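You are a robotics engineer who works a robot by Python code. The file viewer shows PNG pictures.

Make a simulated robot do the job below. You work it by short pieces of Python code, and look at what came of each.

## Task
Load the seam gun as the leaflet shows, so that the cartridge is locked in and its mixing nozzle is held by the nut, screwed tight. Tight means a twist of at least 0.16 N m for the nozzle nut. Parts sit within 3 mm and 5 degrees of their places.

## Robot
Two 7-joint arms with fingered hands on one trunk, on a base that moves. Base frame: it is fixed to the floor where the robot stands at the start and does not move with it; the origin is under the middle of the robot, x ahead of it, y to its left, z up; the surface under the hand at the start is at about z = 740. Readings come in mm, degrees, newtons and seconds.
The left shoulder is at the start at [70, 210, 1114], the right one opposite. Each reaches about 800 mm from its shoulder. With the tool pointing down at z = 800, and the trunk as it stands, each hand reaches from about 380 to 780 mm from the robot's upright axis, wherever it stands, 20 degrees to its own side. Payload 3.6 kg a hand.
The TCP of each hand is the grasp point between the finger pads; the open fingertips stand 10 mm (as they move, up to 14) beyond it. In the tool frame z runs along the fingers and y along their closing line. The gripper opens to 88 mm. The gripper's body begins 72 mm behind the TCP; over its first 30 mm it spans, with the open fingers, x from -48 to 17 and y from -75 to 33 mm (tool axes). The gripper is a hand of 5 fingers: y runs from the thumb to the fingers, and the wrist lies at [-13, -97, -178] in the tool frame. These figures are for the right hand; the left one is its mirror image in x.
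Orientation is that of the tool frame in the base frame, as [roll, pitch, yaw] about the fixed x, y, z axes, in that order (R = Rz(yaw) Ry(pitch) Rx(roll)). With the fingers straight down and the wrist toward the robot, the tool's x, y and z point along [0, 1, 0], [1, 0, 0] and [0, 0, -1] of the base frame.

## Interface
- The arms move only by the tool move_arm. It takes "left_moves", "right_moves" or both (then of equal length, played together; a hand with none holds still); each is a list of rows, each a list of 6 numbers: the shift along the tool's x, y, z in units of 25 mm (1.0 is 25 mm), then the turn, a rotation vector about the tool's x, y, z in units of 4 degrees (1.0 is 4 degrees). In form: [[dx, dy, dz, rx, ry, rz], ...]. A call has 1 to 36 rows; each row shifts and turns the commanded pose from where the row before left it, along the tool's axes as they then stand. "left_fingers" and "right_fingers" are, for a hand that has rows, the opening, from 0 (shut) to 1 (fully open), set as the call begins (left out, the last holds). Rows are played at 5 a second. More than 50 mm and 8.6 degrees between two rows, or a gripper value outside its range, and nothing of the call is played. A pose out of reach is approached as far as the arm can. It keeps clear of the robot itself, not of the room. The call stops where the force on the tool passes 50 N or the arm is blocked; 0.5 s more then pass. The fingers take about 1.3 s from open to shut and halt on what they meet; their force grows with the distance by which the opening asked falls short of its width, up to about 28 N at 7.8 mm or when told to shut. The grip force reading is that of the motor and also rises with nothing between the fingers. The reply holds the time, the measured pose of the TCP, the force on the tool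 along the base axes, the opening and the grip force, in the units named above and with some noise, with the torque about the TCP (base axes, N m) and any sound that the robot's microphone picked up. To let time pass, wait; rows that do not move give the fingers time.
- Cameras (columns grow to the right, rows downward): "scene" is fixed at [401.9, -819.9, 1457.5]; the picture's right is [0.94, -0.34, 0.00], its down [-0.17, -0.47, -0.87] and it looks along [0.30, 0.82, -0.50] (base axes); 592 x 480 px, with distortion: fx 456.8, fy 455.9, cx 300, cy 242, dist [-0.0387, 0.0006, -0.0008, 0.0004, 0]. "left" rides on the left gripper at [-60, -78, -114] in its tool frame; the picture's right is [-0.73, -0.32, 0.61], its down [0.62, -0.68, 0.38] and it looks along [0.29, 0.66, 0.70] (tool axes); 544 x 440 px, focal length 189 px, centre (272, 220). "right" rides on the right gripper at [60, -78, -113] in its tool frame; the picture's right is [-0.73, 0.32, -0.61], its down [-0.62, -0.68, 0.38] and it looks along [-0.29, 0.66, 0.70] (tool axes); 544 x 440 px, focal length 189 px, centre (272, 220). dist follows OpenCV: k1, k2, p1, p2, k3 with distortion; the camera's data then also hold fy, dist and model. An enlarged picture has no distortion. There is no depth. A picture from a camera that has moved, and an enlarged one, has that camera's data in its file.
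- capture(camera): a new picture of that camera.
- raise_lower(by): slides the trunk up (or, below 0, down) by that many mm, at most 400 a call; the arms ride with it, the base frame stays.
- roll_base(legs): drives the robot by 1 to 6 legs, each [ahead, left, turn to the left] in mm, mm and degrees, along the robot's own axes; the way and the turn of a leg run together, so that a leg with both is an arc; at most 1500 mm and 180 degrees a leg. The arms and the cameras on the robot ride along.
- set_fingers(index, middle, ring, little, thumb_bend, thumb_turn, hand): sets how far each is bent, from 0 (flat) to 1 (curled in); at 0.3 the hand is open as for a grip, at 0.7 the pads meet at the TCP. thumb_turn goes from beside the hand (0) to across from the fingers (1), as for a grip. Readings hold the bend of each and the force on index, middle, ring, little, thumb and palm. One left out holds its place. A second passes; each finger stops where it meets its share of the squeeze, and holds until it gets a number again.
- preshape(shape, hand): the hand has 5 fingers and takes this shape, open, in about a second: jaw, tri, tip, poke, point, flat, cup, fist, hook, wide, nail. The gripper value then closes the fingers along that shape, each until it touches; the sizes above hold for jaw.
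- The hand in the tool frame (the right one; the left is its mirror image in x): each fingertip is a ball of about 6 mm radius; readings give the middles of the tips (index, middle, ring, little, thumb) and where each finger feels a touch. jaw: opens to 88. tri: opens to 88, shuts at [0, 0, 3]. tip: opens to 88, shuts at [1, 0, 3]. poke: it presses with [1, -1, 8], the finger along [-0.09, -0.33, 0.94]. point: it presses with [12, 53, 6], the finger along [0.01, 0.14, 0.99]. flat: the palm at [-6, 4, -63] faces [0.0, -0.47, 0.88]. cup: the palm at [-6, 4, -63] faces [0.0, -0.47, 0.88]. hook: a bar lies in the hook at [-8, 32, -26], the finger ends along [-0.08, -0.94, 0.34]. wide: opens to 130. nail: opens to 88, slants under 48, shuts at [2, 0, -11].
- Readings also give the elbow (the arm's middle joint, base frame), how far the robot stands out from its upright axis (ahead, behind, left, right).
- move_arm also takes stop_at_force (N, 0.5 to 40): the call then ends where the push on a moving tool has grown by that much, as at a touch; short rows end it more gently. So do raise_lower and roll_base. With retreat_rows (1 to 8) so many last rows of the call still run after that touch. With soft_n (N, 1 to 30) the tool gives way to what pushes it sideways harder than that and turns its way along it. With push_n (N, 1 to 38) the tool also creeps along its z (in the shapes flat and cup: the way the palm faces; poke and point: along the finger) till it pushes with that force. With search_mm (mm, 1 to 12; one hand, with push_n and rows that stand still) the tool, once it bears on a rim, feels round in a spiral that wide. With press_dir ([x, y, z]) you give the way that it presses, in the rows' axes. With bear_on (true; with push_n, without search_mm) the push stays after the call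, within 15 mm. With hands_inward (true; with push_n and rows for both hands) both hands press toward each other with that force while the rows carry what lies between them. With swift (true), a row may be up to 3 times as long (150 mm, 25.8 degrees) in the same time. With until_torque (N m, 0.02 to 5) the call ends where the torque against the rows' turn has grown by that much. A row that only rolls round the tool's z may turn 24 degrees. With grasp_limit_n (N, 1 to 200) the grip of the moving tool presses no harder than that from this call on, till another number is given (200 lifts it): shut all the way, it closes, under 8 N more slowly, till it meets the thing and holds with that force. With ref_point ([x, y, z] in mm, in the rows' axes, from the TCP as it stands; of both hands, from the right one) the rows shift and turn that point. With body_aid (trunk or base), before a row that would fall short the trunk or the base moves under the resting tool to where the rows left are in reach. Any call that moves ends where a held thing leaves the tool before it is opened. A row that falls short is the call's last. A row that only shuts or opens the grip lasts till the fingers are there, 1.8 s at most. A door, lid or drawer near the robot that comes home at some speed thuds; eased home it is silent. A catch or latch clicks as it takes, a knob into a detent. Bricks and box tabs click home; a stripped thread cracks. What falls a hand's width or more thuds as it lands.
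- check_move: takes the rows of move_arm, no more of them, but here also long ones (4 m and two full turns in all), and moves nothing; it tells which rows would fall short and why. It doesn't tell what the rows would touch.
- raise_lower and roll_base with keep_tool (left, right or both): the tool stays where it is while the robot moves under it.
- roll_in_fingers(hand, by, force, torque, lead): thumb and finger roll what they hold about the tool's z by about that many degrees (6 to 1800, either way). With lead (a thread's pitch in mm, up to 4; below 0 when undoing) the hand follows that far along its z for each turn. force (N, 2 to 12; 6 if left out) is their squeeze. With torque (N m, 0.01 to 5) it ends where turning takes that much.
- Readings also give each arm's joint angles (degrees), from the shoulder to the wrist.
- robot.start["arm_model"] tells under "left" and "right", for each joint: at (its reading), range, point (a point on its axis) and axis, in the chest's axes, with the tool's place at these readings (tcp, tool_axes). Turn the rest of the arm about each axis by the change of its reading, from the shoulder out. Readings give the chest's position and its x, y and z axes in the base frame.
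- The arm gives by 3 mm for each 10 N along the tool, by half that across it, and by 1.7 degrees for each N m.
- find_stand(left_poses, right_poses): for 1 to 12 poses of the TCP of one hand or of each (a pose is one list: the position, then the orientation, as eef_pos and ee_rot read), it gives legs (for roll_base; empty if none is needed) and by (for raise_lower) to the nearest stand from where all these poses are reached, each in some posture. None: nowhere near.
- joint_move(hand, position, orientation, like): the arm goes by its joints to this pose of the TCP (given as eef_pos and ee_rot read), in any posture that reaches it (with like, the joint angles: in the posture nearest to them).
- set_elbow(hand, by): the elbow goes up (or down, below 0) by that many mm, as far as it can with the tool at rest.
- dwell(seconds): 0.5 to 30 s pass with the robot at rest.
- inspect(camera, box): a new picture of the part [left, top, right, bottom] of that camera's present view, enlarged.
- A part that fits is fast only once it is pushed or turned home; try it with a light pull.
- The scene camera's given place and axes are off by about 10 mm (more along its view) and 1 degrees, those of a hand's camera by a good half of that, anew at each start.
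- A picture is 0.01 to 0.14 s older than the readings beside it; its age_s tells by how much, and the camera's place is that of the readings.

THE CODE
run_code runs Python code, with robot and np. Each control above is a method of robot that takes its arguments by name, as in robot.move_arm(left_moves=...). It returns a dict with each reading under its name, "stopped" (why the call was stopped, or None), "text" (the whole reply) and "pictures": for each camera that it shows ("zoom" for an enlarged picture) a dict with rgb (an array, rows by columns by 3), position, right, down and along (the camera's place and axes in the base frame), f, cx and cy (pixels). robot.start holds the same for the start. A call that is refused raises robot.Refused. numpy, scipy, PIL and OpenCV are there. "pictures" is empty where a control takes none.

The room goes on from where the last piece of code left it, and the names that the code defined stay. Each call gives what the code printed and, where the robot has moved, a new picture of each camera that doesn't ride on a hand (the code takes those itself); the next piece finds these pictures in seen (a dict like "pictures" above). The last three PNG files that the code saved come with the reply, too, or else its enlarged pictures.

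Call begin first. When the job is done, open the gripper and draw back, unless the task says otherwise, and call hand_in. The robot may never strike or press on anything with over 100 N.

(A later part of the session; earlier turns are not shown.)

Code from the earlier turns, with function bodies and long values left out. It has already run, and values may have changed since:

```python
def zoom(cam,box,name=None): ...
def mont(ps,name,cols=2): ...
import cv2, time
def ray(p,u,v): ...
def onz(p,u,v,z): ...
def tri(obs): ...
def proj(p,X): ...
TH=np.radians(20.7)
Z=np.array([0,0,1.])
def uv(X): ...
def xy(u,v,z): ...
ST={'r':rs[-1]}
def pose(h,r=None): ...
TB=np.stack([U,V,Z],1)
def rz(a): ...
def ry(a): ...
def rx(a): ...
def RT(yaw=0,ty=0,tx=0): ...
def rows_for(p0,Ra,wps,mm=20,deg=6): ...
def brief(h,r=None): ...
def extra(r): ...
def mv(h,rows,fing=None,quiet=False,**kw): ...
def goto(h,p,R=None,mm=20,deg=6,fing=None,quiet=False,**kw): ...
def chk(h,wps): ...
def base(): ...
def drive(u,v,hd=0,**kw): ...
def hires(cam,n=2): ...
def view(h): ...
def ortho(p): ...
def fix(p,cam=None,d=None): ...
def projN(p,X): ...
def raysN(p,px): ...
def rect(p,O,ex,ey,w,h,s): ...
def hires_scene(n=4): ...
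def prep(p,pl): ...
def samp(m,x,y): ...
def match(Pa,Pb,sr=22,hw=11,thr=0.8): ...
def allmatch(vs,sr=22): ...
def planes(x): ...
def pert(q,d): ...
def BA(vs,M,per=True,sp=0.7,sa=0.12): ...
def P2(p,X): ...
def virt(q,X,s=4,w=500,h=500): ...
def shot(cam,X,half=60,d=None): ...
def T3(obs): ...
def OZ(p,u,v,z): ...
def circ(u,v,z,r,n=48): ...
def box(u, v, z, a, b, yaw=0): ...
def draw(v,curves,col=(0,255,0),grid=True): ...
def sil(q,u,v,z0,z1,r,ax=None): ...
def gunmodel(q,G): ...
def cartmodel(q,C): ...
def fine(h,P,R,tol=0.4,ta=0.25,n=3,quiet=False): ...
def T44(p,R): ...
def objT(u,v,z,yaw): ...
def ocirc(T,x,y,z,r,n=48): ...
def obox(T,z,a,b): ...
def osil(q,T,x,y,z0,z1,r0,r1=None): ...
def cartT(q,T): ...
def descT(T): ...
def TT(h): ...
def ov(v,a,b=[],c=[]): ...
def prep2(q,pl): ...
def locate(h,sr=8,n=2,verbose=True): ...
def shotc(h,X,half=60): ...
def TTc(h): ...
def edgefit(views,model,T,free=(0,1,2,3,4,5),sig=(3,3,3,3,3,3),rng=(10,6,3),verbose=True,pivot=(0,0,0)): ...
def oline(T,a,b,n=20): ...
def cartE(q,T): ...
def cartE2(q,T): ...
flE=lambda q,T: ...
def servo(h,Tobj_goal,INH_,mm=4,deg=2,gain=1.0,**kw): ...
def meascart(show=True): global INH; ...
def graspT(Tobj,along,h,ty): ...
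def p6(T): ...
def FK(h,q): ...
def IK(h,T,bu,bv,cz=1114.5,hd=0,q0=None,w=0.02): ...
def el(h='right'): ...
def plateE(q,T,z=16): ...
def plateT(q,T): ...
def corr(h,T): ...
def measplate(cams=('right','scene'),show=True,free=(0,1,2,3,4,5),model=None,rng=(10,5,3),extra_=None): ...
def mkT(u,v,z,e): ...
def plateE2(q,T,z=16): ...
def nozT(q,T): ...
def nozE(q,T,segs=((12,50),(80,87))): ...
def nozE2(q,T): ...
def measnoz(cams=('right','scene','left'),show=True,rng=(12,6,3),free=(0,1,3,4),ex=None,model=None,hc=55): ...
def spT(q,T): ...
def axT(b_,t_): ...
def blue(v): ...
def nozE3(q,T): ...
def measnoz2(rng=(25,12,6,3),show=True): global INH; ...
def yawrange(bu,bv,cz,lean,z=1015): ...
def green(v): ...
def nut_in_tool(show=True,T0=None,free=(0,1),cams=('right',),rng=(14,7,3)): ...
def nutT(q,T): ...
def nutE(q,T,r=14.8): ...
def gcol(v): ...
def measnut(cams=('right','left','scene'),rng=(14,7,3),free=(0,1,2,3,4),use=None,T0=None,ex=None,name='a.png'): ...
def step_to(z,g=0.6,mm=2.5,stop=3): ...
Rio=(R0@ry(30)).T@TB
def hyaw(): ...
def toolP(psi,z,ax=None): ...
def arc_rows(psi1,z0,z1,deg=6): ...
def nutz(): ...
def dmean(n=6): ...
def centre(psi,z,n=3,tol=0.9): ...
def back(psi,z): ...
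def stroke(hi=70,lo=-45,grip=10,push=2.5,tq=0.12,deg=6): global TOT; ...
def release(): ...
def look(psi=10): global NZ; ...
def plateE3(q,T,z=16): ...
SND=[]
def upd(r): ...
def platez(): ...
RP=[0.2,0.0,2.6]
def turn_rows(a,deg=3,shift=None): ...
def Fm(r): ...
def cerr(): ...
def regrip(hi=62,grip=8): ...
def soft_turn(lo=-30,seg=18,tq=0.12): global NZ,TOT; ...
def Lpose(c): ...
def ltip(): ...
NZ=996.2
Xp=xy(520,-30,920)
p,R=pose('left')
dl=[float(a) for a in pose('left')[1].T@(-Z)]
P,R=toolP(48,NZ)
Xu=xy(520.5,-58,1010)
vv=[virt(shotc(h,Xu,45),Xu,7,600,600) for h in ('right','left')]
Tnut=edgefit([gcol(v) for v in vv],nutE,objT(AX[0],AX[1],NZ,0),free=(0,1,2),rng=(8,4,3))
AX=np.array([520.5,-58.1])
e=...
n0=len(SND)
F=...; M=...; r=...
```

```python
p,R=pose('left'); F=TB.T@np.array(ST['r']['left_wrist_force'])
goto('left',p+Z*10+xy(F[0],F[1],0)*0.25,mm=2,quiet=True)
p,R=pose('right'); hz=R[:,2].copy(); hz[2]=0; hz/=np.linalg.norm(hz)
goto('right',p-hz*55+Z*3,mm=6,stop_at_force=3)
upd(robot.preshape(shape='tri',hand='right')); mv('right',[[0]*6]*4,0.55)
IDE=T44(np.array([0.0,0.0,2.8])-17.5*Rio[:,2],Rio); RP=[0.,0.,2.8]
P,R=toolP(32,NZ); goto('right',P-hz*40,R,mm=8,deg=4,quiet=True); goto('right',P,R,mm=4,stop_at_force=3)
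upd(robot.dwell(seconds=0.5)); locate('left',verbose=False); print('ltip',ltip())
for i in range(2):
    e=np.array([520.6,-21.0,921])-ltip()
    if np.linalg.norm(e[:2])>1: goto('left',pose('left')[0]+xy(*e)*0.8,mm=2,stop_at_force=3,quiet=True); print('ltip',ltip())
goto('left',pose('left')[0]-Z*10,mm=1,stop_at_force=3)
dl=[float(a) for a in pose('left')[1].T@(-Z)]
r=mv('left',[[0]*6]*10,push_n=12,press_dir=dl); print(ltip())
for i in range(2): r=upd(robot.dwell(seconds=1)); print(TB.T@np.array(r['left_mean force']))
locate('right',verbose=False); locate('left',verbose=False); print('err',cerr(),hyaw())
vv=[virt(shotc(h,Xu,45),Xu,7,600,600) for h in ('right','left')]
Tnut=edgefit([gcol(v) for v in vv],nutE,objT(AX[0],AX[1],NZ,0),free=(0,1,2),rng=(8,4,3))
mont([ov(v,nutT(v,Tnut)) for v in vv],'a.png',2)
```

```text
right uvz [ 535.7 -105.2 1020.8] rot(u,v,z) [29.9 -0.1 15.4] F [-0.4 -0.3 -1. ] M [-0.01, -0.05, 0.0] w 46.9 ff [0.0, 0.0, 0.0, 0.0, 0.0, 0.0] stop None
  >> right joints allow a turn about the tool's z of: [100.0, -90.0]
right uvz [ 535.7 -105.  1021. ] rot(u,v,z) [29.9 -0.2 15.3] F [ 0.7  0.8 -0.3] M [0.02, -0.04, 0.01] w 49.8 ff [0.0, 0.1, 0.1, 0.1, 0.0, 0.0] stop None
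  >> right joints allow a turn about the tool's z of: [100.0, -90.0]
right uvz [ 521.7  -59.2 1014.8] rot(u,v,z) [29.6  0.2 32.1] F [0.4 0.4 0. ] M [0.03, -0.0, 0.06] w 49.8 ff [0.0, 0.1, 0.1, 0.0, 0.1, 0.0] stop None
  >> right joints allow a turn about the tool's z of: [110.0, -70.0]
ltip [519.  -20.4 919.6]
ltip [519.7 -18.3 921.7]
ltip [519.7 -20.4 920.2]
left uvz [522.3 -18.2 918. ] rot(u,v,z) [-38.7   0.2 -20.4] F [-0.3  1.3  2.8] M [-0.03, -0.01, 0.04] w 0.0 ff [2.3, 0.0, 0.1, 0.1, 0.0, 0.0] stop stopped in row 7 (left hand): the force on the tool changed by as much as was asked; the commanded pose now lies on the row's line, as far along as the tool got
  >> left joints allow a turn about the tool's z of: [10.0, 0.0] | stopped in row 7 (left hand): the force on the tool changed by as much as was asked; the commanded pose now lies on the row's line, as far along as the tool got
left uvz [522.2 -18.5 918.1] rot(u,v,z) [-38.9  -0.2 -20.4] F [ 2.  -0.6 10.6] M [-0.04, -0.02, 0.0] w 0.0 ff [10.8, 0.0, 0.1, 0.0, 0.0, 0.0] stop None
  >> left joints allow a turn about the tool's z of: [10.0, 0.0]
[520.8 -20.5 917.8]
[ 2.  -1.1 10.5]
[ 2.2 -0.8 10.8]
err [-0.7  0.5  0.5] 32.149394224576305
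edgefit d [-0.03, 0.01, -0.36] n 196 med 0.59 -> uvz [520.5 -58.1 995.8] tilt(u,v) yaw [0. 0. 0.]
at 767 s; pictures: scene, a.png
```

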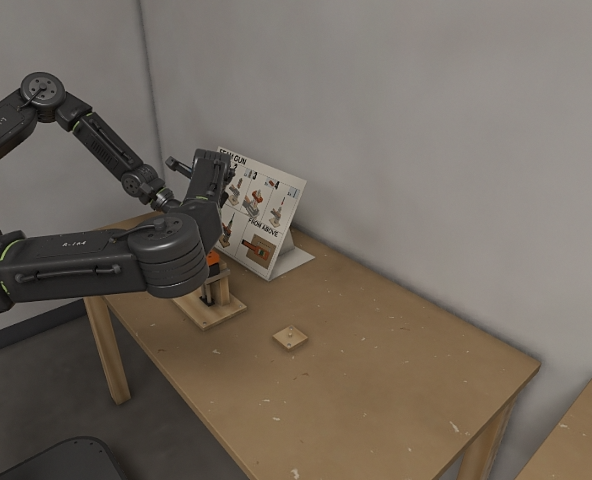

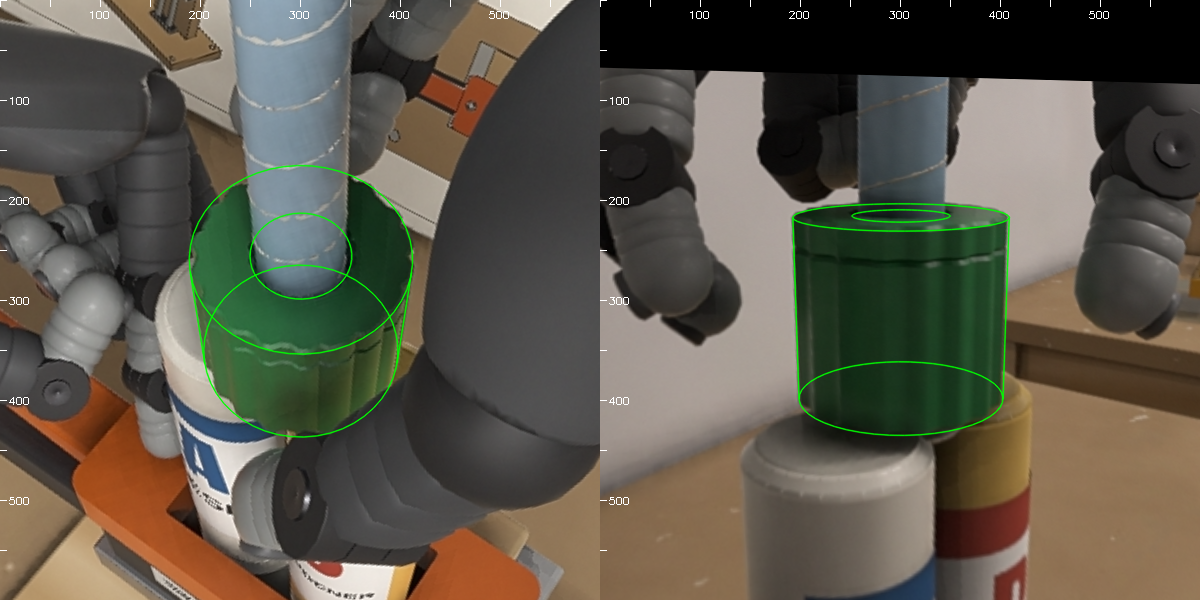

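```python
def ribs():
    q=shotc('left',xy(520.5,-58.1,1005),25); c=q['position']-xy(520.5,-58.1,0); a0=np.arctan2(c[1],c[0]); a=a0+np.radians(np.arange(-55,55,0.25)); zz=np.arange(998.5,1004,0.25)
    X=xy(520.5,-58.1,0)+np.stack([14.7*np.cos(a)[None]+0*zz[:,None],14.7*np.sin(a)[None]+0*zz[:,None],zz[:,None]+0*a[None]],-1); m=projN(q,X).astype(np.float32)
    s=cv2.remap(np.asarray(q['rgb'])[...,1].astype(np.float32),m[...,0],m[...,1],cv2.INTER_LINEAR).mean(0); s=np.log(s+3)
    from scipy.ndimage import gaussian_filter1d as gf
    s=gf(s,3)-gf(s,40); th=np.radians(np.arange(-55,55,0.25)); w=np.hanning(len(s))
    return np.degrees(np.angle((s*w*np.exp(-1j*16*th)).sum()))/16
print('ribs',ribs())
r=mv('right',[[0]*6]*6,0.0,grasp_limit_n=5,quiet=True); print('5N',Fm(r),cerr(),r['right_finger forces'])
r=mv('right',[[0]*6]*3,0.0,grasp_limit_n=22,quiet=True); F=Fm(r); print('22N',F,r['right_finger forces'],cerr(),r.get('right_touch'),'ribs %.1f'%-ribs())
n0=len(SND); M=np.zeros(3)
if np.linalg.norm(F)<4:
    for i in range(12):
        sh=xy(F[0],F[1],0)*0.15 if np.hypot(F[0],F[1])>2 else None
        r=mv('right',turn_rows(-2,1,sh)+[[0]*6],quiet=True,ref_point=RP,until_torque=0.12)
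        M,F=dmean(3); r=ST['r']; print('yaw %.1f'%hyaw(),'Mz %.3f'%M[2],'F',F,r['right_finger forces'][:2],r['right_finger forces'][4],'err',cerr(),'left',TB.T@np.array(r['left_mean force']),'ribs %.1f'%-ribs())
        if M[2]>0.22 or len(SND)>n0 or np.linalg.norm(F)>6: break
    if np.linalg.norm(F)<=6: M,F=dmean(8); print('held M',np.round(M,3).tolist(),'F',F,'ribs %.1f'%-ribs())
if np.linalg.norm(F)>6 or M[2]<0.02: release(); print('released')
mont([virt(shotc(h,Xu,45),Xu,7,600,600) for h in ('right','left')],'a.png',2)
```

```text
ribs 7.6743718389600915
5N [0.3 0.3 0.1] [-0.5  0.6  0.6] [2.8, 2.2, 0.1, 0.0, 4.7, 0.0]
22N [-0.1  0.7 -0.1] [7.7, 8.0, 0.0, 0.0, 14.8, 0.0] [-0.4  0.5  0.4] [[7.3, 12.0, 3.1], [-5.7, 12.8, 4.0], None, None, [0.5, -15.6, 1.6]] ribs -2.1
yaw 30.2 Mz 0.023 F [-0.1  1.   1. ] [8.9, 8.8] 16.1 err [1.1 0.3 1.2] left [ 0.9 -0.  12.8] ribs -0.3
yaw 28.3 Mz -0.020 F [0.  0.6 0.2] [10.1, 11.2] 19.9 err [-0.3  1.2  1. ] left [ 0.8  0.4 11.9] ribs 0.1
yaw 26.5 Mz 0.070 F [-0.2  0.6  0.3] [8.5, 8.8] 15.6 err [-0.4  1.4 -0.1] left [-1.8  1.5 14.5] ribs -10.0
yaw 24.3 Mz 0.067 F [-1.1  3.1  1.1] [11.8, 11.3] 21.0 err [-0.3  1.4 -0.1] left [4.2 1.4 2.1] ribs -8.7
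yaw 22.5 Mz 0.080 F [-0.7  1.1  0.1] [11.0, 12.3] 21.8 err [-0.5  1.5 -0.1] left [3.8 1.  4.6] ribs -10.4
yaw 20.4 Mz 0.157 F [-1.4  2.6 -0.1] [10.4, 12.0] 20.4 err [-0.4  1.4 -0.3] left [4.5 0.7 3.9] ribs -10.2
yaw 18.3 Mz 0.187 F [1.6 2.1 0.1] [11.2, 13.1] 20.2 err [-1.7  1.9  0. ] left [2.1 0.9 5.5] ribs -9.3
yaw 16.4 Mz 0.180 F [-1.3  2.6  0.1] [10.4, 12.9] 21.4 err [-1.2  2.7  0. ] left [3.6 0.6 4.7] ribs 10.7
yaw 14.7 Mz 0.193 F [-0.   3.6 -0. ] [10.1, 13.5] 20.3 err [-0.8  2.3  0.5] left [1.2 1.4 5.9] ribs -4.5
yaw 12.3 Mz 0.097 F [0.3 0.1 0.1] [9.8, 14.3] 21.5 err [-0.8  2.   0.8] left [5.1 2.5 3.1] ribs 6.8
yaw 10.4 Mz 0.073 F [-0.5  1.3  0. ] [9.6, 13.3] 20.4 err [-1.2  1.8  1. ] left [4.3 0.2 4.2] ribs 8.7
yaw 8.5 Mz 0.100 F [-0.6  1.8  0.4] [10.5, 12.4] 20.2 err [-1.1  1.4 -0.3] left [3.6 0.5 5.5] ribs 8.2
held M [-0.033, -0.021, 0.111] F [-0.3  1.1  0.1] ribs 6.3
at 808 s; pictures: scene, a.png
```

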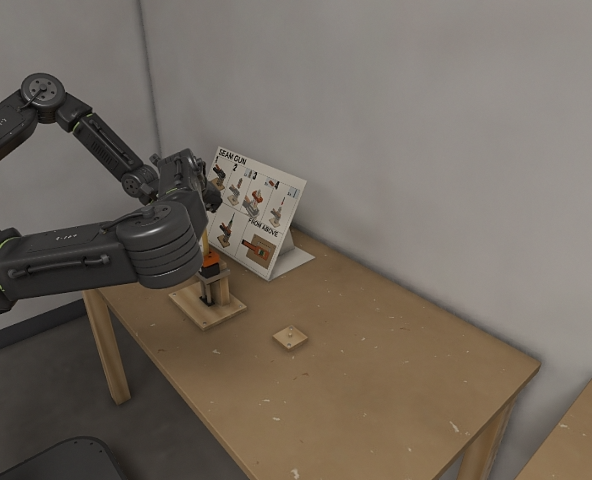

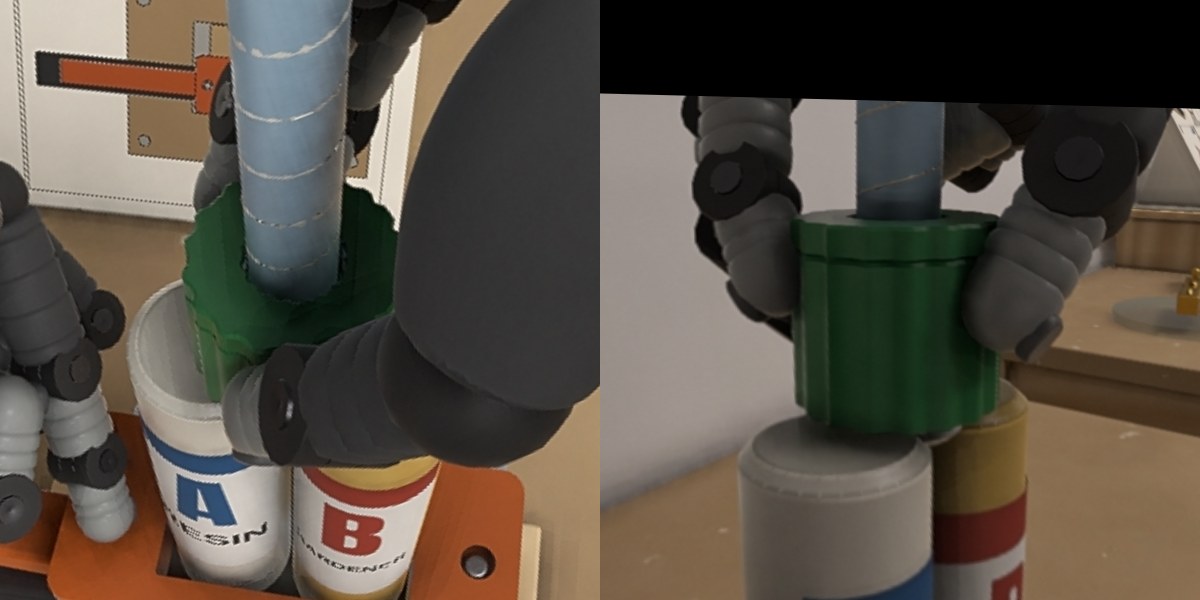

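```python
r=ST['r']; print(r['right_fingertips'],r.get('right_touch'),r['right_bend'],r['right_finger forces'])
def unwrap(show=False):
    locate('left',verbose=False); locate('right',verbose=False)
    qs_=[shotc(h,xy(520.5,-58.1,1008),30) for h in ('right','left')]
    vv=[virt(q,xy(520.5,-58.1,1008),10,440,440) for q in qs_]
    T=edgefit([gcol(v) for v in vv],nutE,objT(520.5,-58.1,996,0),free=(0,1,2),rng=(12,6,3),verbose=False); c0=T[:3,3]
    q=qs_[1]; a=np.radians(np.arange(60,200,0.25))+TH; zz=np.arange(26,0,-0.125)
    X=c0+np.stack([14.7*np.cos(a)[None]+0*zz[:,None],14.7*np.sin(a)[None]+0*zz[:,None],zz[:,None]+0*a[None]],-1); m=projN(q,X).astype(np.float32)
    im=cv2.remap(np.asarray(q['rgb']).astype(np.uint8),m[...,0],m[...,1],cv2.INTER_LINEAR); im=np.clip(im.astype(float)*2.2,0,255).astype(np.uint8)
    for t in range(0,560,40): cv2.line(im,(t,0),(t,10),(255,255,255))
    return im,uv(c0),vv
ims=[]; im,c0,vv=unwrap(); ims.append(im); print(c0); rv_=[vv[0]]
for i in range(3):
    r=mv('right',turn_rows(-3,1.5)+[[0]*6],quiet=True,ref_point=RP,until_torque=0.14)
    M,F=dmean(3); r=ST['r']; im,c0,vv=unwrap(); ims.append(im); rv_.append(vv[0])
    print('yaw %.1f'%hyaw(),'Mz %.3f'%M[2],'F',F,r['right_finger forces'][:2],r['right_finger forces'][4],[r['right_fingertips'][k] for k in (0,1,4)],c0,'left',TB.T@np.array(r['left_mean force']))
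    if M[2]>0.22 or np.linalg.norm(F)>6: break
mont(ims,'a.png',1); mont(rv_,'b.png',4)
```

```text
[[6.1, 14.4, 3.1], [-5.3, 16.2, 2.8], [-21.9, -2.6, -55.4], [-31.3, -4.9, -58.9], [-1.3, -19.2, 2.6]] [[4.2, 11.3, 3.7], [-5.2, 13.9, 2.9], None, None, [-0.8, -15.1, 1.2]] [0.63, 0.6, 1.0, 1.0, 0.6, 1.0] [13.0, 12.5, 0.0, 0.0, 21.2, 0.0]
[520.5 -58.7 996. ]
yaw 5.9 Mz 0.273 F [-0.4  3.  -0. ] [10.7, 11.7] 20.3 [[6.1, 14.4, 3.1], [-8.1, 17.7, 2.7], [-1.2, -18.5, 1.9]] [520.5 -58.7 996. ] left [2.7 0.2 5.9]
at 810 s; pictures: scene, a.png, b.png
```

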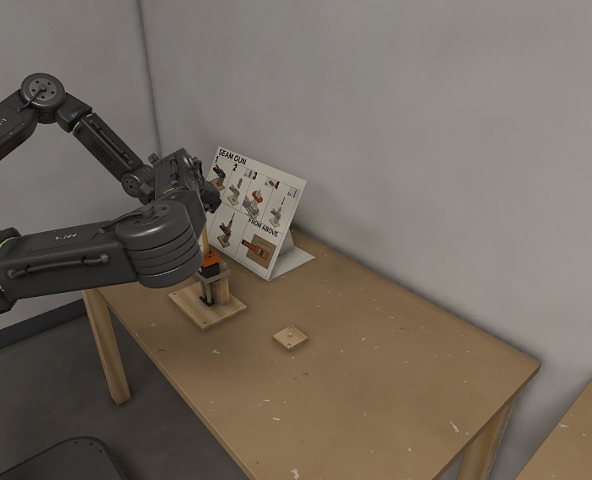

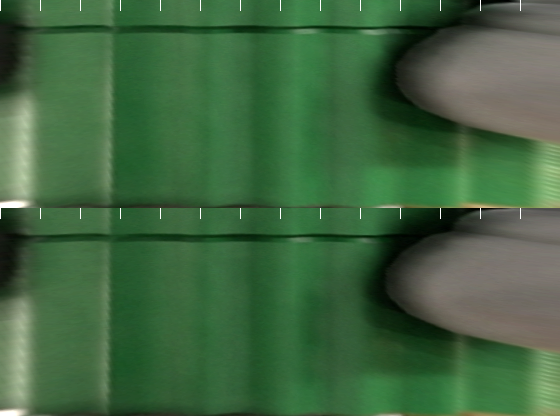

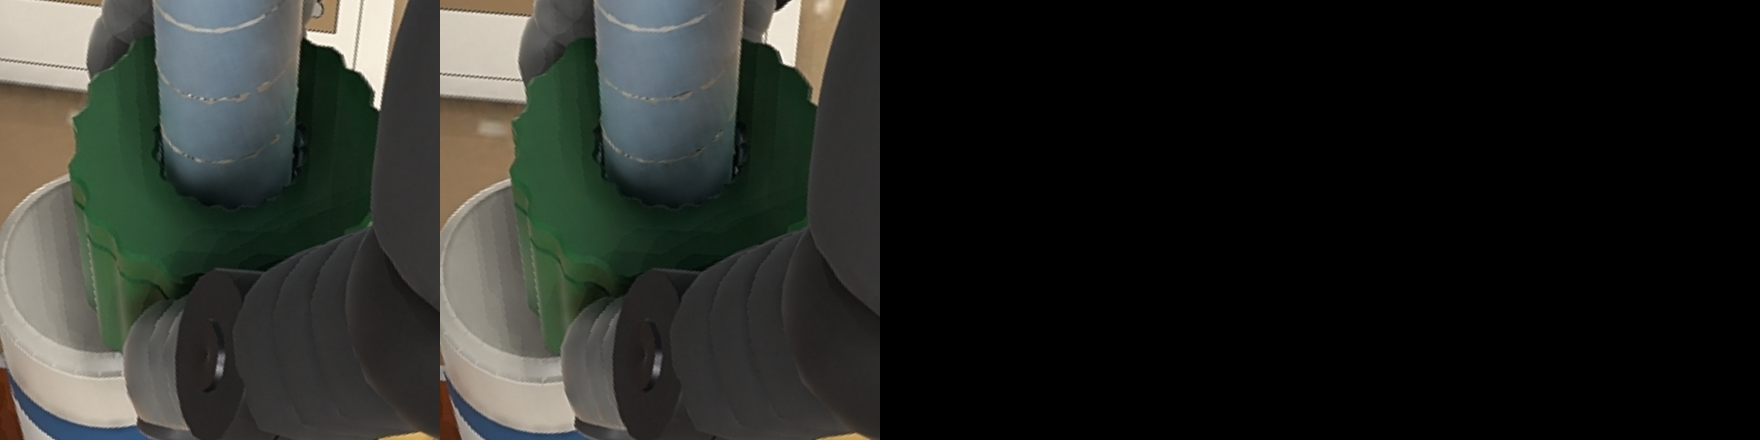

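```python
M,F=dmean(6); r=ST['r']; print('held M',np.round(M,3).tolist(),'F',F,r['right_finger forces'])
Th=TTc('right'); c=xy(520.5,-58.6,996)
for t in r['right_touch']:
    if t is not None:
        w=uv((Th@np.append(t,1))[:3]-c); print('touch radius %.1f height %.1f'%(np.hypot(w[0],w[1]),w[2]))
lev=Th[:3,3]-c; print('about nut axis %.3f'%(M[2]+np.cross(lev/1000,TB@F)[2]))
r=mv('right',[[0]*6]*6,0.55); M,F=dmean(6); print('zero M',np.round(M,3).tolist(),F,'left',TB.T@np.array(ST['r']['left_mean force']))
im,c0,vv=unwrap(); ims.append(im); mont(ims,'a.png',1); print(c0,SND)
```

```text
held M [-0.026, -0.074, 0.252] F [-0.4  2.3 -0.2] [10.2, 11.6, 0.0, 0.1, 20.3, 0.0]
touch radius 11.2 height 22.2
touch radius 13.9 height 13.9
touch radius 16.4 height 19.3
about nut axis 0.249
right uvz [ 521.   -56.5 1016.7] rot(u,v,z) [29.9  0.3  5.4] F [ 0.3 -0.3  0.5] M [0.0, -0.02, 0.01] w 49.0 ff [0.0, 0.1, 0.0, 0.0, 0.0, 0.0] stop None
  >> right joints allow a turn about the tool's z of: [110.0, -110.0]
zero M [0.003, -0.003, 0.007] [0. 0. 0.] left [-2.6  4.3  8.2]
[520.6 -58.1 995.8] [(474.1, 'heard: snap'), (618.5, 'heard: pop'), (650.6, 'heard: snap')]
at 819 s; pictures: scene, a.png
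```

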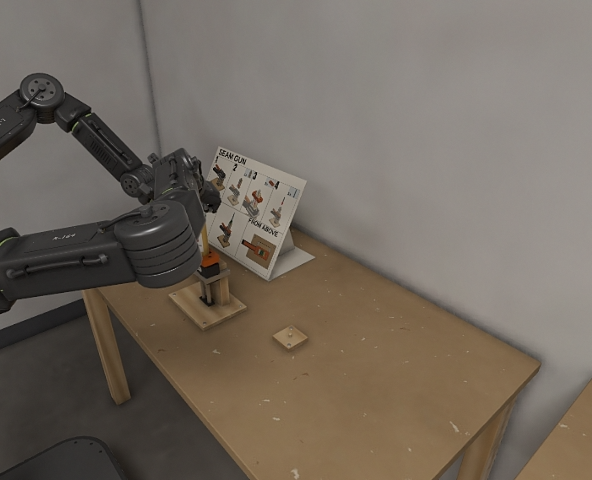

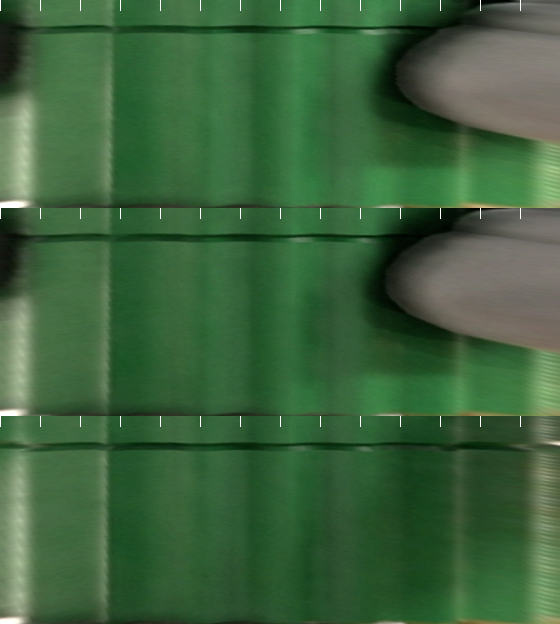

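```python
p,R=pose('right'); hz=R[:,2].copy(); hz[2]=0; hz/=np.linalg.norm(hz)
goto('right',p-hz*55+Z*5,mm=6,stop_at_force=3)
wp=[(xy(520,-125,1075),RT(-5,70))]; t=chk('right',wp); print(t.split('\n')[0])
if t.startswith('every'): goto('right',*wp[0],mm=10,deg=5,fing=0.5); el()
upd(robot.dwell(seconds=0.5)); locate('right'); locate('left'); brief('left')
Xv=xy(520,-58,1060)
vv=[virt(shotc(h,Xv,85),Xv,5.5,450,850) for h in ('right','scene','left')]
cone=lambda q,T: [c[::2] for c in osil(q,T,0,0,97,113,3.9,2.15)]+osil(q,T,0,0,22,86,5.85)+[ocirc(T,0,0,114,2.1,16)]
Tn3=edgefit([blue(v) for v in vv],cone,objT(520.5,-58.1,1007.3,0),free=(0,1,2,3,4),rng=(14,7,3),sig=(0.5,0.5,2,3,3,1))
mont([ov(v,nozT(v,Tn3)) for v in vv],'a.png',3)
```

```text
right uvz [ 527.2 -113.5 1021.6] rot(u,v,z) [29.9  0.1  5.3] F [-0.6 -0.6 -0.3] M [-0.0, -0.01, 0.02] w 49.0 ff [0.1, 0.0, 0.0, 0.0, 0.0, 0.1] stop None
  >> right joints allow a turn about the tool's z of: [100.0, -100.0]
every row is in reach
right uvz [ 519.4 -122.9 1074.7] rot(u,v,z) [69.6  0.2 -4.9] F [ 0.3 -0.1  0.2] M [-0.01, -0.01, 0.01] w 43.8 ff [0.1, 0.1, 0.1, 0.1, 0.1, 0.0] stop None
  >> right joints allow a turn about the tool's z of: [120.0, 0.0]
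   elbow [ 187.8 -480.8 1122.8] [97.8, 72.2, -95.8, 119.5, 91.0, -16.6, 79.4]
locate right n 521 445 med px 0.09 dpos [-0.7 -1.4 -0.4] drot [0.08, 0.08, 0.05]
locate left n 386 222 med px 0.14 dpos [0.3 0.1 0.1] drot [0.01, -0.15, 0.1]
left uvz [520.2 -16.3 915.4] rot(u,v,z) [-38.7   0.2 -20.5] F [-6.   7.4 10.2] M [-0.01, 0.05, -0.06] w 0.0 ff [12.0, 0.1, 0.1, 0.0, 0.0, 0.0] stop None
edgefit d [-0.25, 0.2, 0.31, -0.57, -0.79] n 107 med 0.66 -> uvz [ 520.2  -57.9 1007.6] tilt(u,v) yaw [-0.6 -0.8  0. ]
at 826 s; pictures: scene, a.png
```

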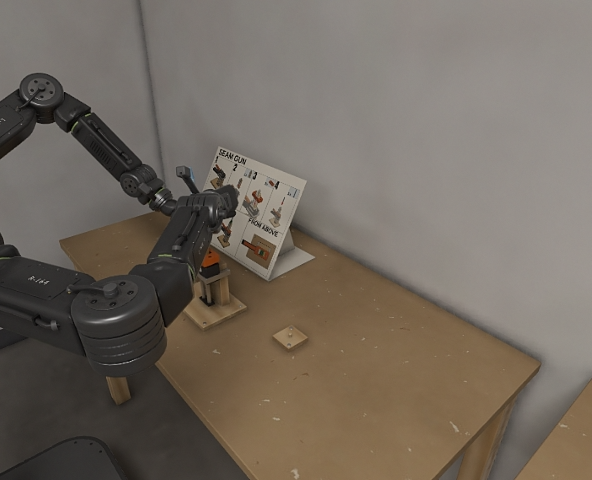

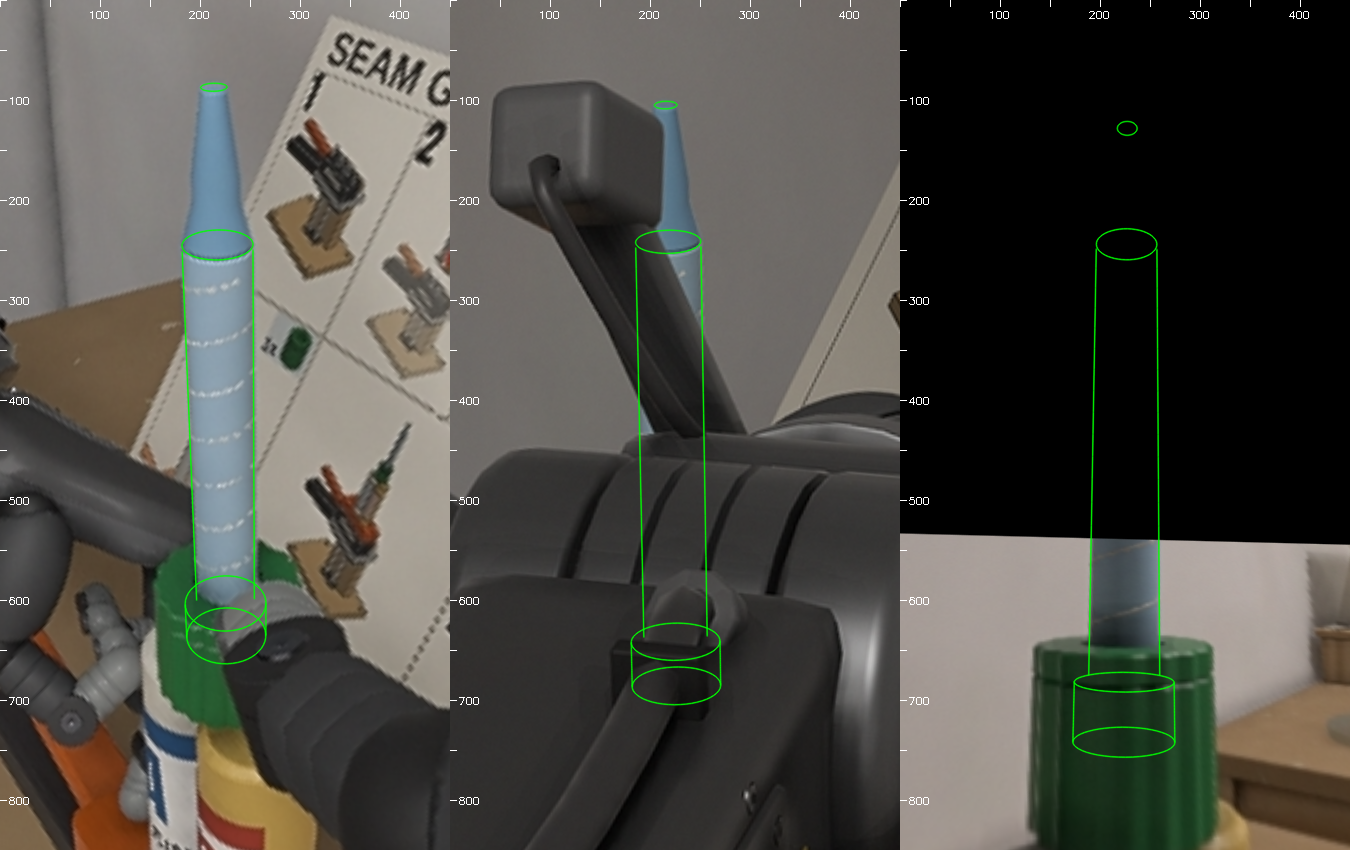

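```python
Rn=RT(-5,70); c=(Tn3@np.array([0,0,52,1.]))[:3]+xy(0.3,-0.3,0); Pn=c-3*Rn[:,2]
P,R=corr('right',T44(Pn,Rn)); goto('right',P-10*R[:,2],R,mm=6,stop_at_force=3,quiet=True); upd(robot.dwell(seconds=0.5)); locate('right',verbose=False)
for i in range(4):
    e=T44(Pn,Rn)[:3,3]-TTc('right')[:3,3]; print(uv(e))
    if np.hypot(*e[:2])<0.8: break
    goto('right',pose('right')[0]+e*(1 if i==0 else 0.6),corr('right',T44(Pn,Rn))[1],mm=3,stop_at_force=3,quiet=True)
mv('right',[[0]*6]*3,0.26,quiet=True)
r=mv('right',[[0]*6]*8,0.0,grasp_limit_n=4); r=mv('right',[[0]*6]*3,0.0,grasp_limit_n=9)
def nozm():
    locate('right',verbose=False)
    vv=[virt(shotc(h,Xv,85),Xv,5.5,450,850) for h in ('right','scene','left')]
    m=lambda q,T: [c[::2] for c in osil(q,T,0,0,97,113,3.9,2.15)]+osil(q,T,0,0,70,86,5.85)+[ocirc(T,0,0,114,2.1,16)]
    T=edgefit([blue(v) for v in vv],m,objT(520.3,-58.0,1007.6,0),free=(2,3,4),rng=(16,7,3)); mont([ov(v,nozT(v,T)) for v in vv],'a.png',3); return T
nozm(); p,R=pose('right'); dn=[float(a) for a in R.T@(-Z)]
if np.linalg.norm(Fm(r))<3:
    r=goto('right',p+Z*4,mm=0.6,stop_at_force=3); r=upd(robot.dwell(seconds=0.5)); print('pull',Fm(r),uv(pose('right')[0]-p)); nozm()
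    r=mv('right',[[0]*6]*10,push_n=7,press_dir=dn); print('push',Fm(r),uv(pose('right')[0]-p)); nozm()
r=mv('right',[[0]*6]*5,0.5); print(SND)
```

```text
[ 0.7  9.5 -4. ]
[ 1.3 -0.6  0.5]
[ 1.2 -0.1  0.3]
[-1.  -0.5 -1.3]
right uvz [ 521.8  -59.9 1060.9] rot(u,v,z) [70.3 -0.1 -5.4] F [-1.   0.9  0. ] M [-0.02, -0.02, 0.01] w 6.2 ff [2.3, 2.2, 0.1, 0.0, 4.7, 0.0] stop None
  >> right joints allow a turn about the tool's z of: [130.0, -130.0]
right uvz [ 521.8  -59.9 1060.8] rot(u,v,z) [70.3 -0.2 -5.3] F [ 1.1  0.  -0.3] M [-0.03, -0.01, 0.0] w 6.9 ff [4.2, 4.5, 0.0, 0.1, 9.0, 0.1] stop None
  >> right joints allow a turn about the tool's z of: [130.0, -130.0]
edgefit d [0.15, 0.58, 1.03] n 140 med 0.55 -> uvz [ 520.3  -58.  1007.7] tilt(u,v) yaw [0.6 1.  0. ]
right uvz [ 521.2  -59.7 1060.9] rot(u,v,z) [70.3 -0.1 -5.3] F [-0.4  1.  -0.7] M [0.02, 0.03, 0.01] w 6.4 ff [4.3, 4.4, 0.0, 0.1, 8.7, 0.0] stop stopped in row 6 (right hand): the force on the tool changed by as much as was asked; the commanded pose now lies on the row's line, as far along as the tool got
  >> right joints allow a turn about the tool's z of: [130.0, -130.0] | stopped in row 6 (right hand): the force on the tool changed by as much as was asked; the commanded pose now lies on the row's line, as far along as the tool got
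pull [-0.3  0.2  0.3] [ 0.3 -1.1  0.4]
edgefit d [-1.06, 0.35, -0.44] n 22 med 0.72 -> uvz [ 520.3  -58.  1006.5] tilt(u,v) yaw [ 0.4 -0.4 -0. ]
right uvz [ 522.   -61.6 1059.8] rot(u,v,z) [70.4 -0.3 -5.3] F [-0.6  1.3  7.4] M [-0.01, -0.04, -0.01] w 6.0 ff [5.0, 4.2, 0.1, 0.0, 9.2, 0.0] stop None
  >> right joints allow a turn about the tool's z of: [130.0, -130.0]
push [-0.4  0.2  5.7] [ 0.2 -1.7 -1. ]
edgefit d [-2.73, 0.53, -0.11] n 20 med 0.75 -> uvz [ 520.3  -58.  1004.9] tilt(u,v) yaw [ 0.5 -0.1 -0. ]
right uvz [ 522.   -60.5 1061.3] rot(u,v,z) [70.5 -0.2 -5.3] F [0.3 0.4 0.1] M [-0.01, -0.03, 0.0] w 44.1 ff [0.1, 0.1, 0.0, 0.1, 0.0, 0.0] stop None
  >> right joints allow a turn about the tool's z of: [130.0, -130.0]
[(474.1, 'heard: snap'), (618.5, 'heard: pop'), (650.6, 'heard: snap')]
at 846 s; pictures: scene, a.png
```

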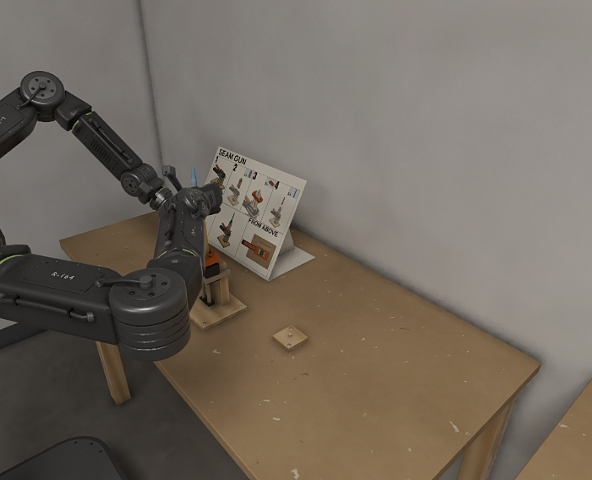

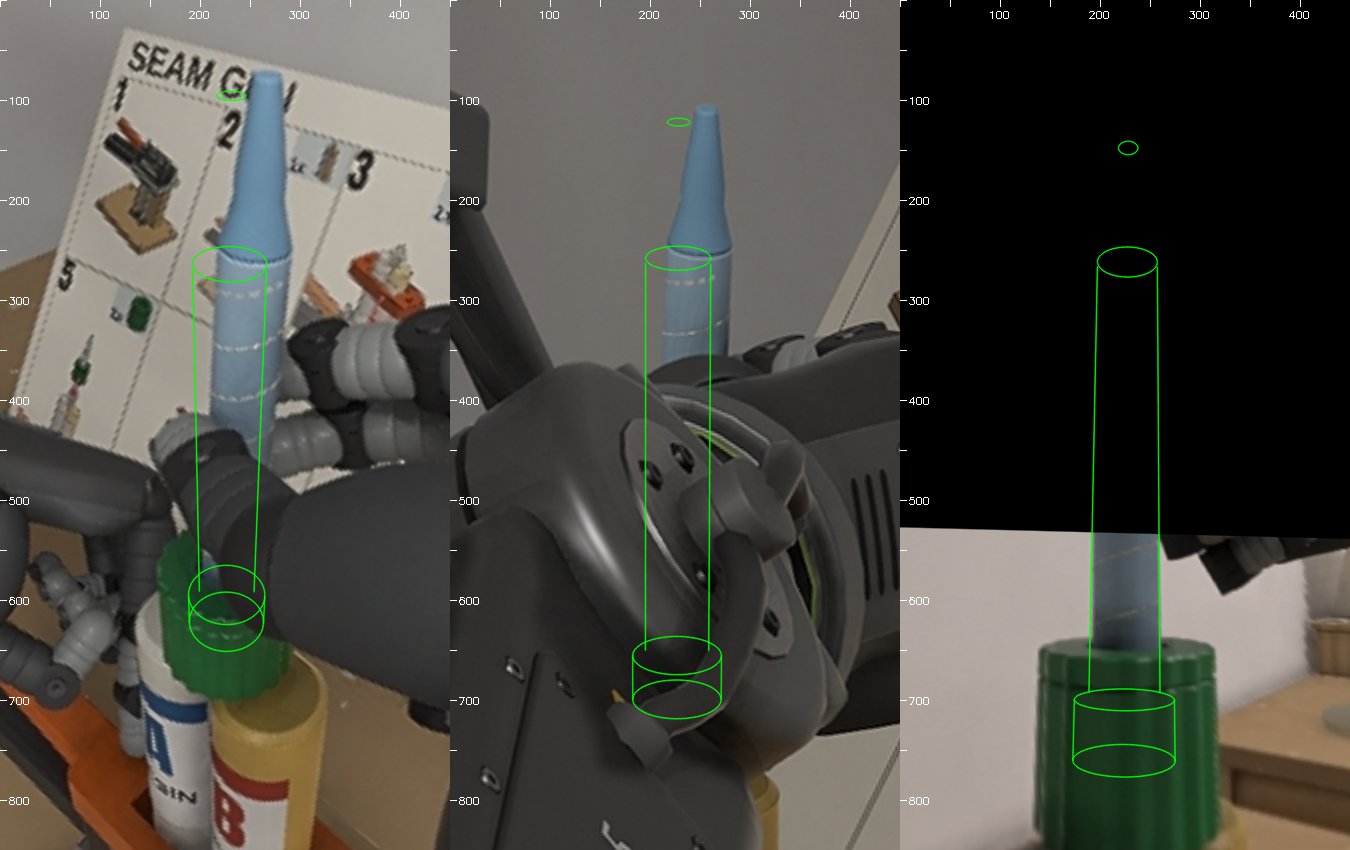

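```python
upd(robot.dwell(seconds=1)); locate('right',verbose=False)
vv=[virt(shotc(h,Xv,85),Xv,5.5,450,850) for h in ('right','scene','left')]
m=lambda q,T: [c[::2] for c in osil(q,T,0,0,97,113,3.9,2.15)]+osil(q,T,0,0,70,86,5.85)+[ocirc(T,0,0,114,2.1,16)]
T=edgefit([blue(v) for v in vv[:2]],m,objT(520.3,-58.0,1007.6,0),free=(2,3,4),rng=(32,16,7,3))
mont([ov(v,nozT(v,T),nozT(v,objT(520.4,-58.0,1007.6,0))) for v in vv],'a.png',3)
```

```text
edgefit d [0.35, 1.6, 1.21] n 142 med 0.72 -> uvz [ 520.3  -58.  1008. ] tilt(u,v) yaw [1.6 1.2 0. ]
at 847 s; pictures: scene, a.png
```

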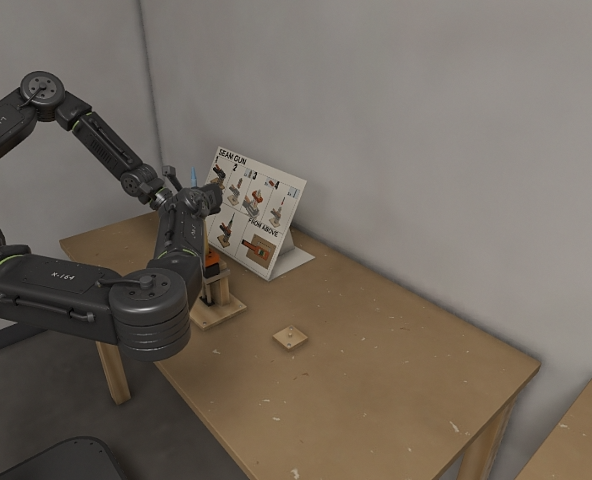

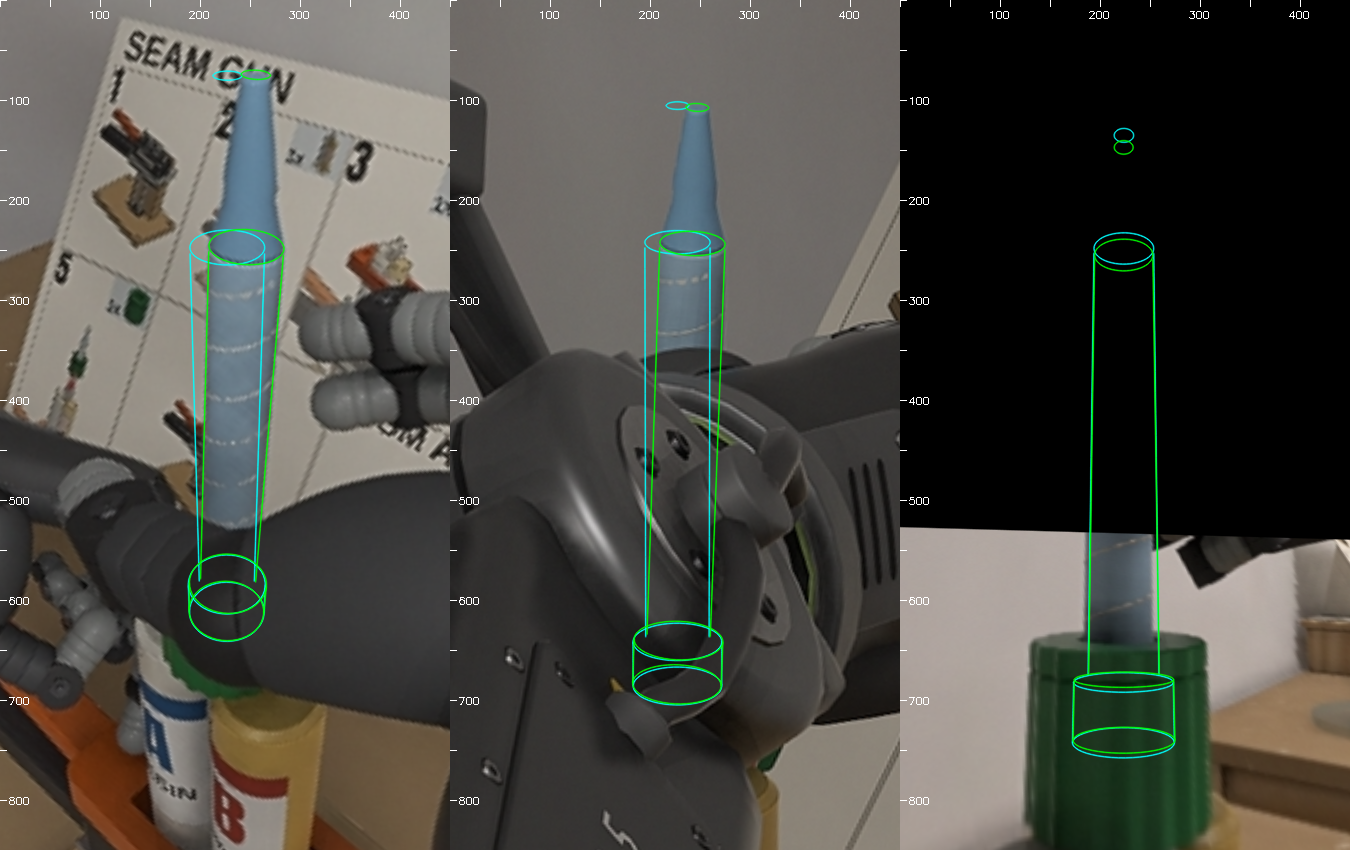

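```python
def nozm(T0=None,rng=(32,16,7,3)):
    locate('right',verbose=False)
    vv=[virt(shotc(h,Xv+Z*10,85),Xv+Z*10,5.5,450,850) for h in ('right','scene','left')]
    m=lambda q,T: [c[::2] for c in osil(q,T,0,0,97,113,3.9,2.15)]+[c[::2] for c in osil(q,T,0,0,82,87,5.85)]+[ocirc(T,0,0,114,2.1,16)]
    T=edgefit([blue(v) for v in vv[:2]],m,objT(520.4,-58.0,1007.6,0) if T0 is None else T0,free=(2,3,4),rng=rng,sig=(1,1,1,4,4,1))
    mont([ov(v,nozT(v,T),nozT(v,objT(520.4,-58.0,1007.6,0))) for v in vv],'a.png',3); return T
upd(robot.dwell(seconds=6)); T=nozm()
Rn=RT(-5,88); HG=66
c=(T@np.array([0,0,HG,1.]))[:3]; Pn=c-3*Rn[:,2]
P,R=corr('right',T44(Pn,Rn)); t=chk('right',[(P-15*R[:,2],R),(P,R)]); print(t.split('\n')[0])
if t.startswith('every'):
    goto('right',P-15*R[:,2],R,mm=4,deg=3,stop_at_force=3); el(); upd(robot.dwell(seconds=0.5)); locate('right',verbose=False)
    for i in range(4):
        e=Pn-TTc('right')[:3,3]; print(uv(e))
        if np.hypot(*e[:2])<0.9: break
        goto('right',pose('right')[0]+e*(1 if i==0 else 0.6),corr('right',T44(Pn,Rn))[1],mm=3,stop_at_force=3,quiet=True)
    mv('right',[[0]*6]*3,0.26,quiet=True); r=mv('right',[[0]*6]*8,0.0,grasp_limit_n=4); print(r['right_fingertips'],r.get('right_touch'))
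    T=nozm(); brief('left')
```

```text
edgefit d [0.37, 1.64, 1.07] n 103 med 0.69 -> uvz [ 520.4  -58.  1008. ] tilt(u,v) yaw [1.6 1.1 0. ]
every row is in reach
right uvz [ 521.3  -75.9 1069.6] rot(u,v,z) [87.6 -0.2 -5.3] F [-0.8  0.6  0.5] M [-0.01, 0.01, 0.0] w 44.2 ff [0.1, 0.0, 0.0, 0.0, 0.0, 0.0] stop None
  >> right joints allow a turn about the tool's z of: [130.0, -120.0]
   elbow [ 208.4 -461.  1050.2] [62.0, 64.7, -66.4, 121.2, 35.1, -8.3, 132.0]
[ 1.1 15.8  5. ]
[ 0.4  0.4 -0.9]
right uvz [ 521.8  -60.  1075.7] rot(u,v,z) [88.  -0.4 -4.7] F [ 0.4  0.3 -0.1] M [0.03, -0.01, -0.01] w 4.6 ff [3.0, 2.6, 0.0, 0.0, 5.6, 0.1] stop None
  >> right joints allow a turn about the tool's z of: [130.0, -120.0]
[[6.8, 9.3, 3.8], [-7.2, 8.8, 2.5], [-21.2, -4.6, -51.4], [-31.5, -5.7, -56.7], [0.2, -10.9, 3.1]] [[7.0, 4.3, 2.6], [-7.1, 4.2, 1.7], None, None, [0.2, -5.4, 2.1]]
edgefit d [0.46, 1.37, 0.06] n 104 med 0.74 -> uvz [ 520.4  -58.  1008.1] tilt(u,v) yaw [1.4 0.1 0. ]
left uvz [520.4 -15.6 916.6] rot(u,v,z) [-38.7   0.2 -20.4] F [-1.6  2.8  3.4] M [-0.01, 0.0, -0.02] w 0.0 ff [4.2, 0.0, 0.1, 0.1, 0.1, 0.0] stop None
at 862 s; pictures: scene, a.png
```

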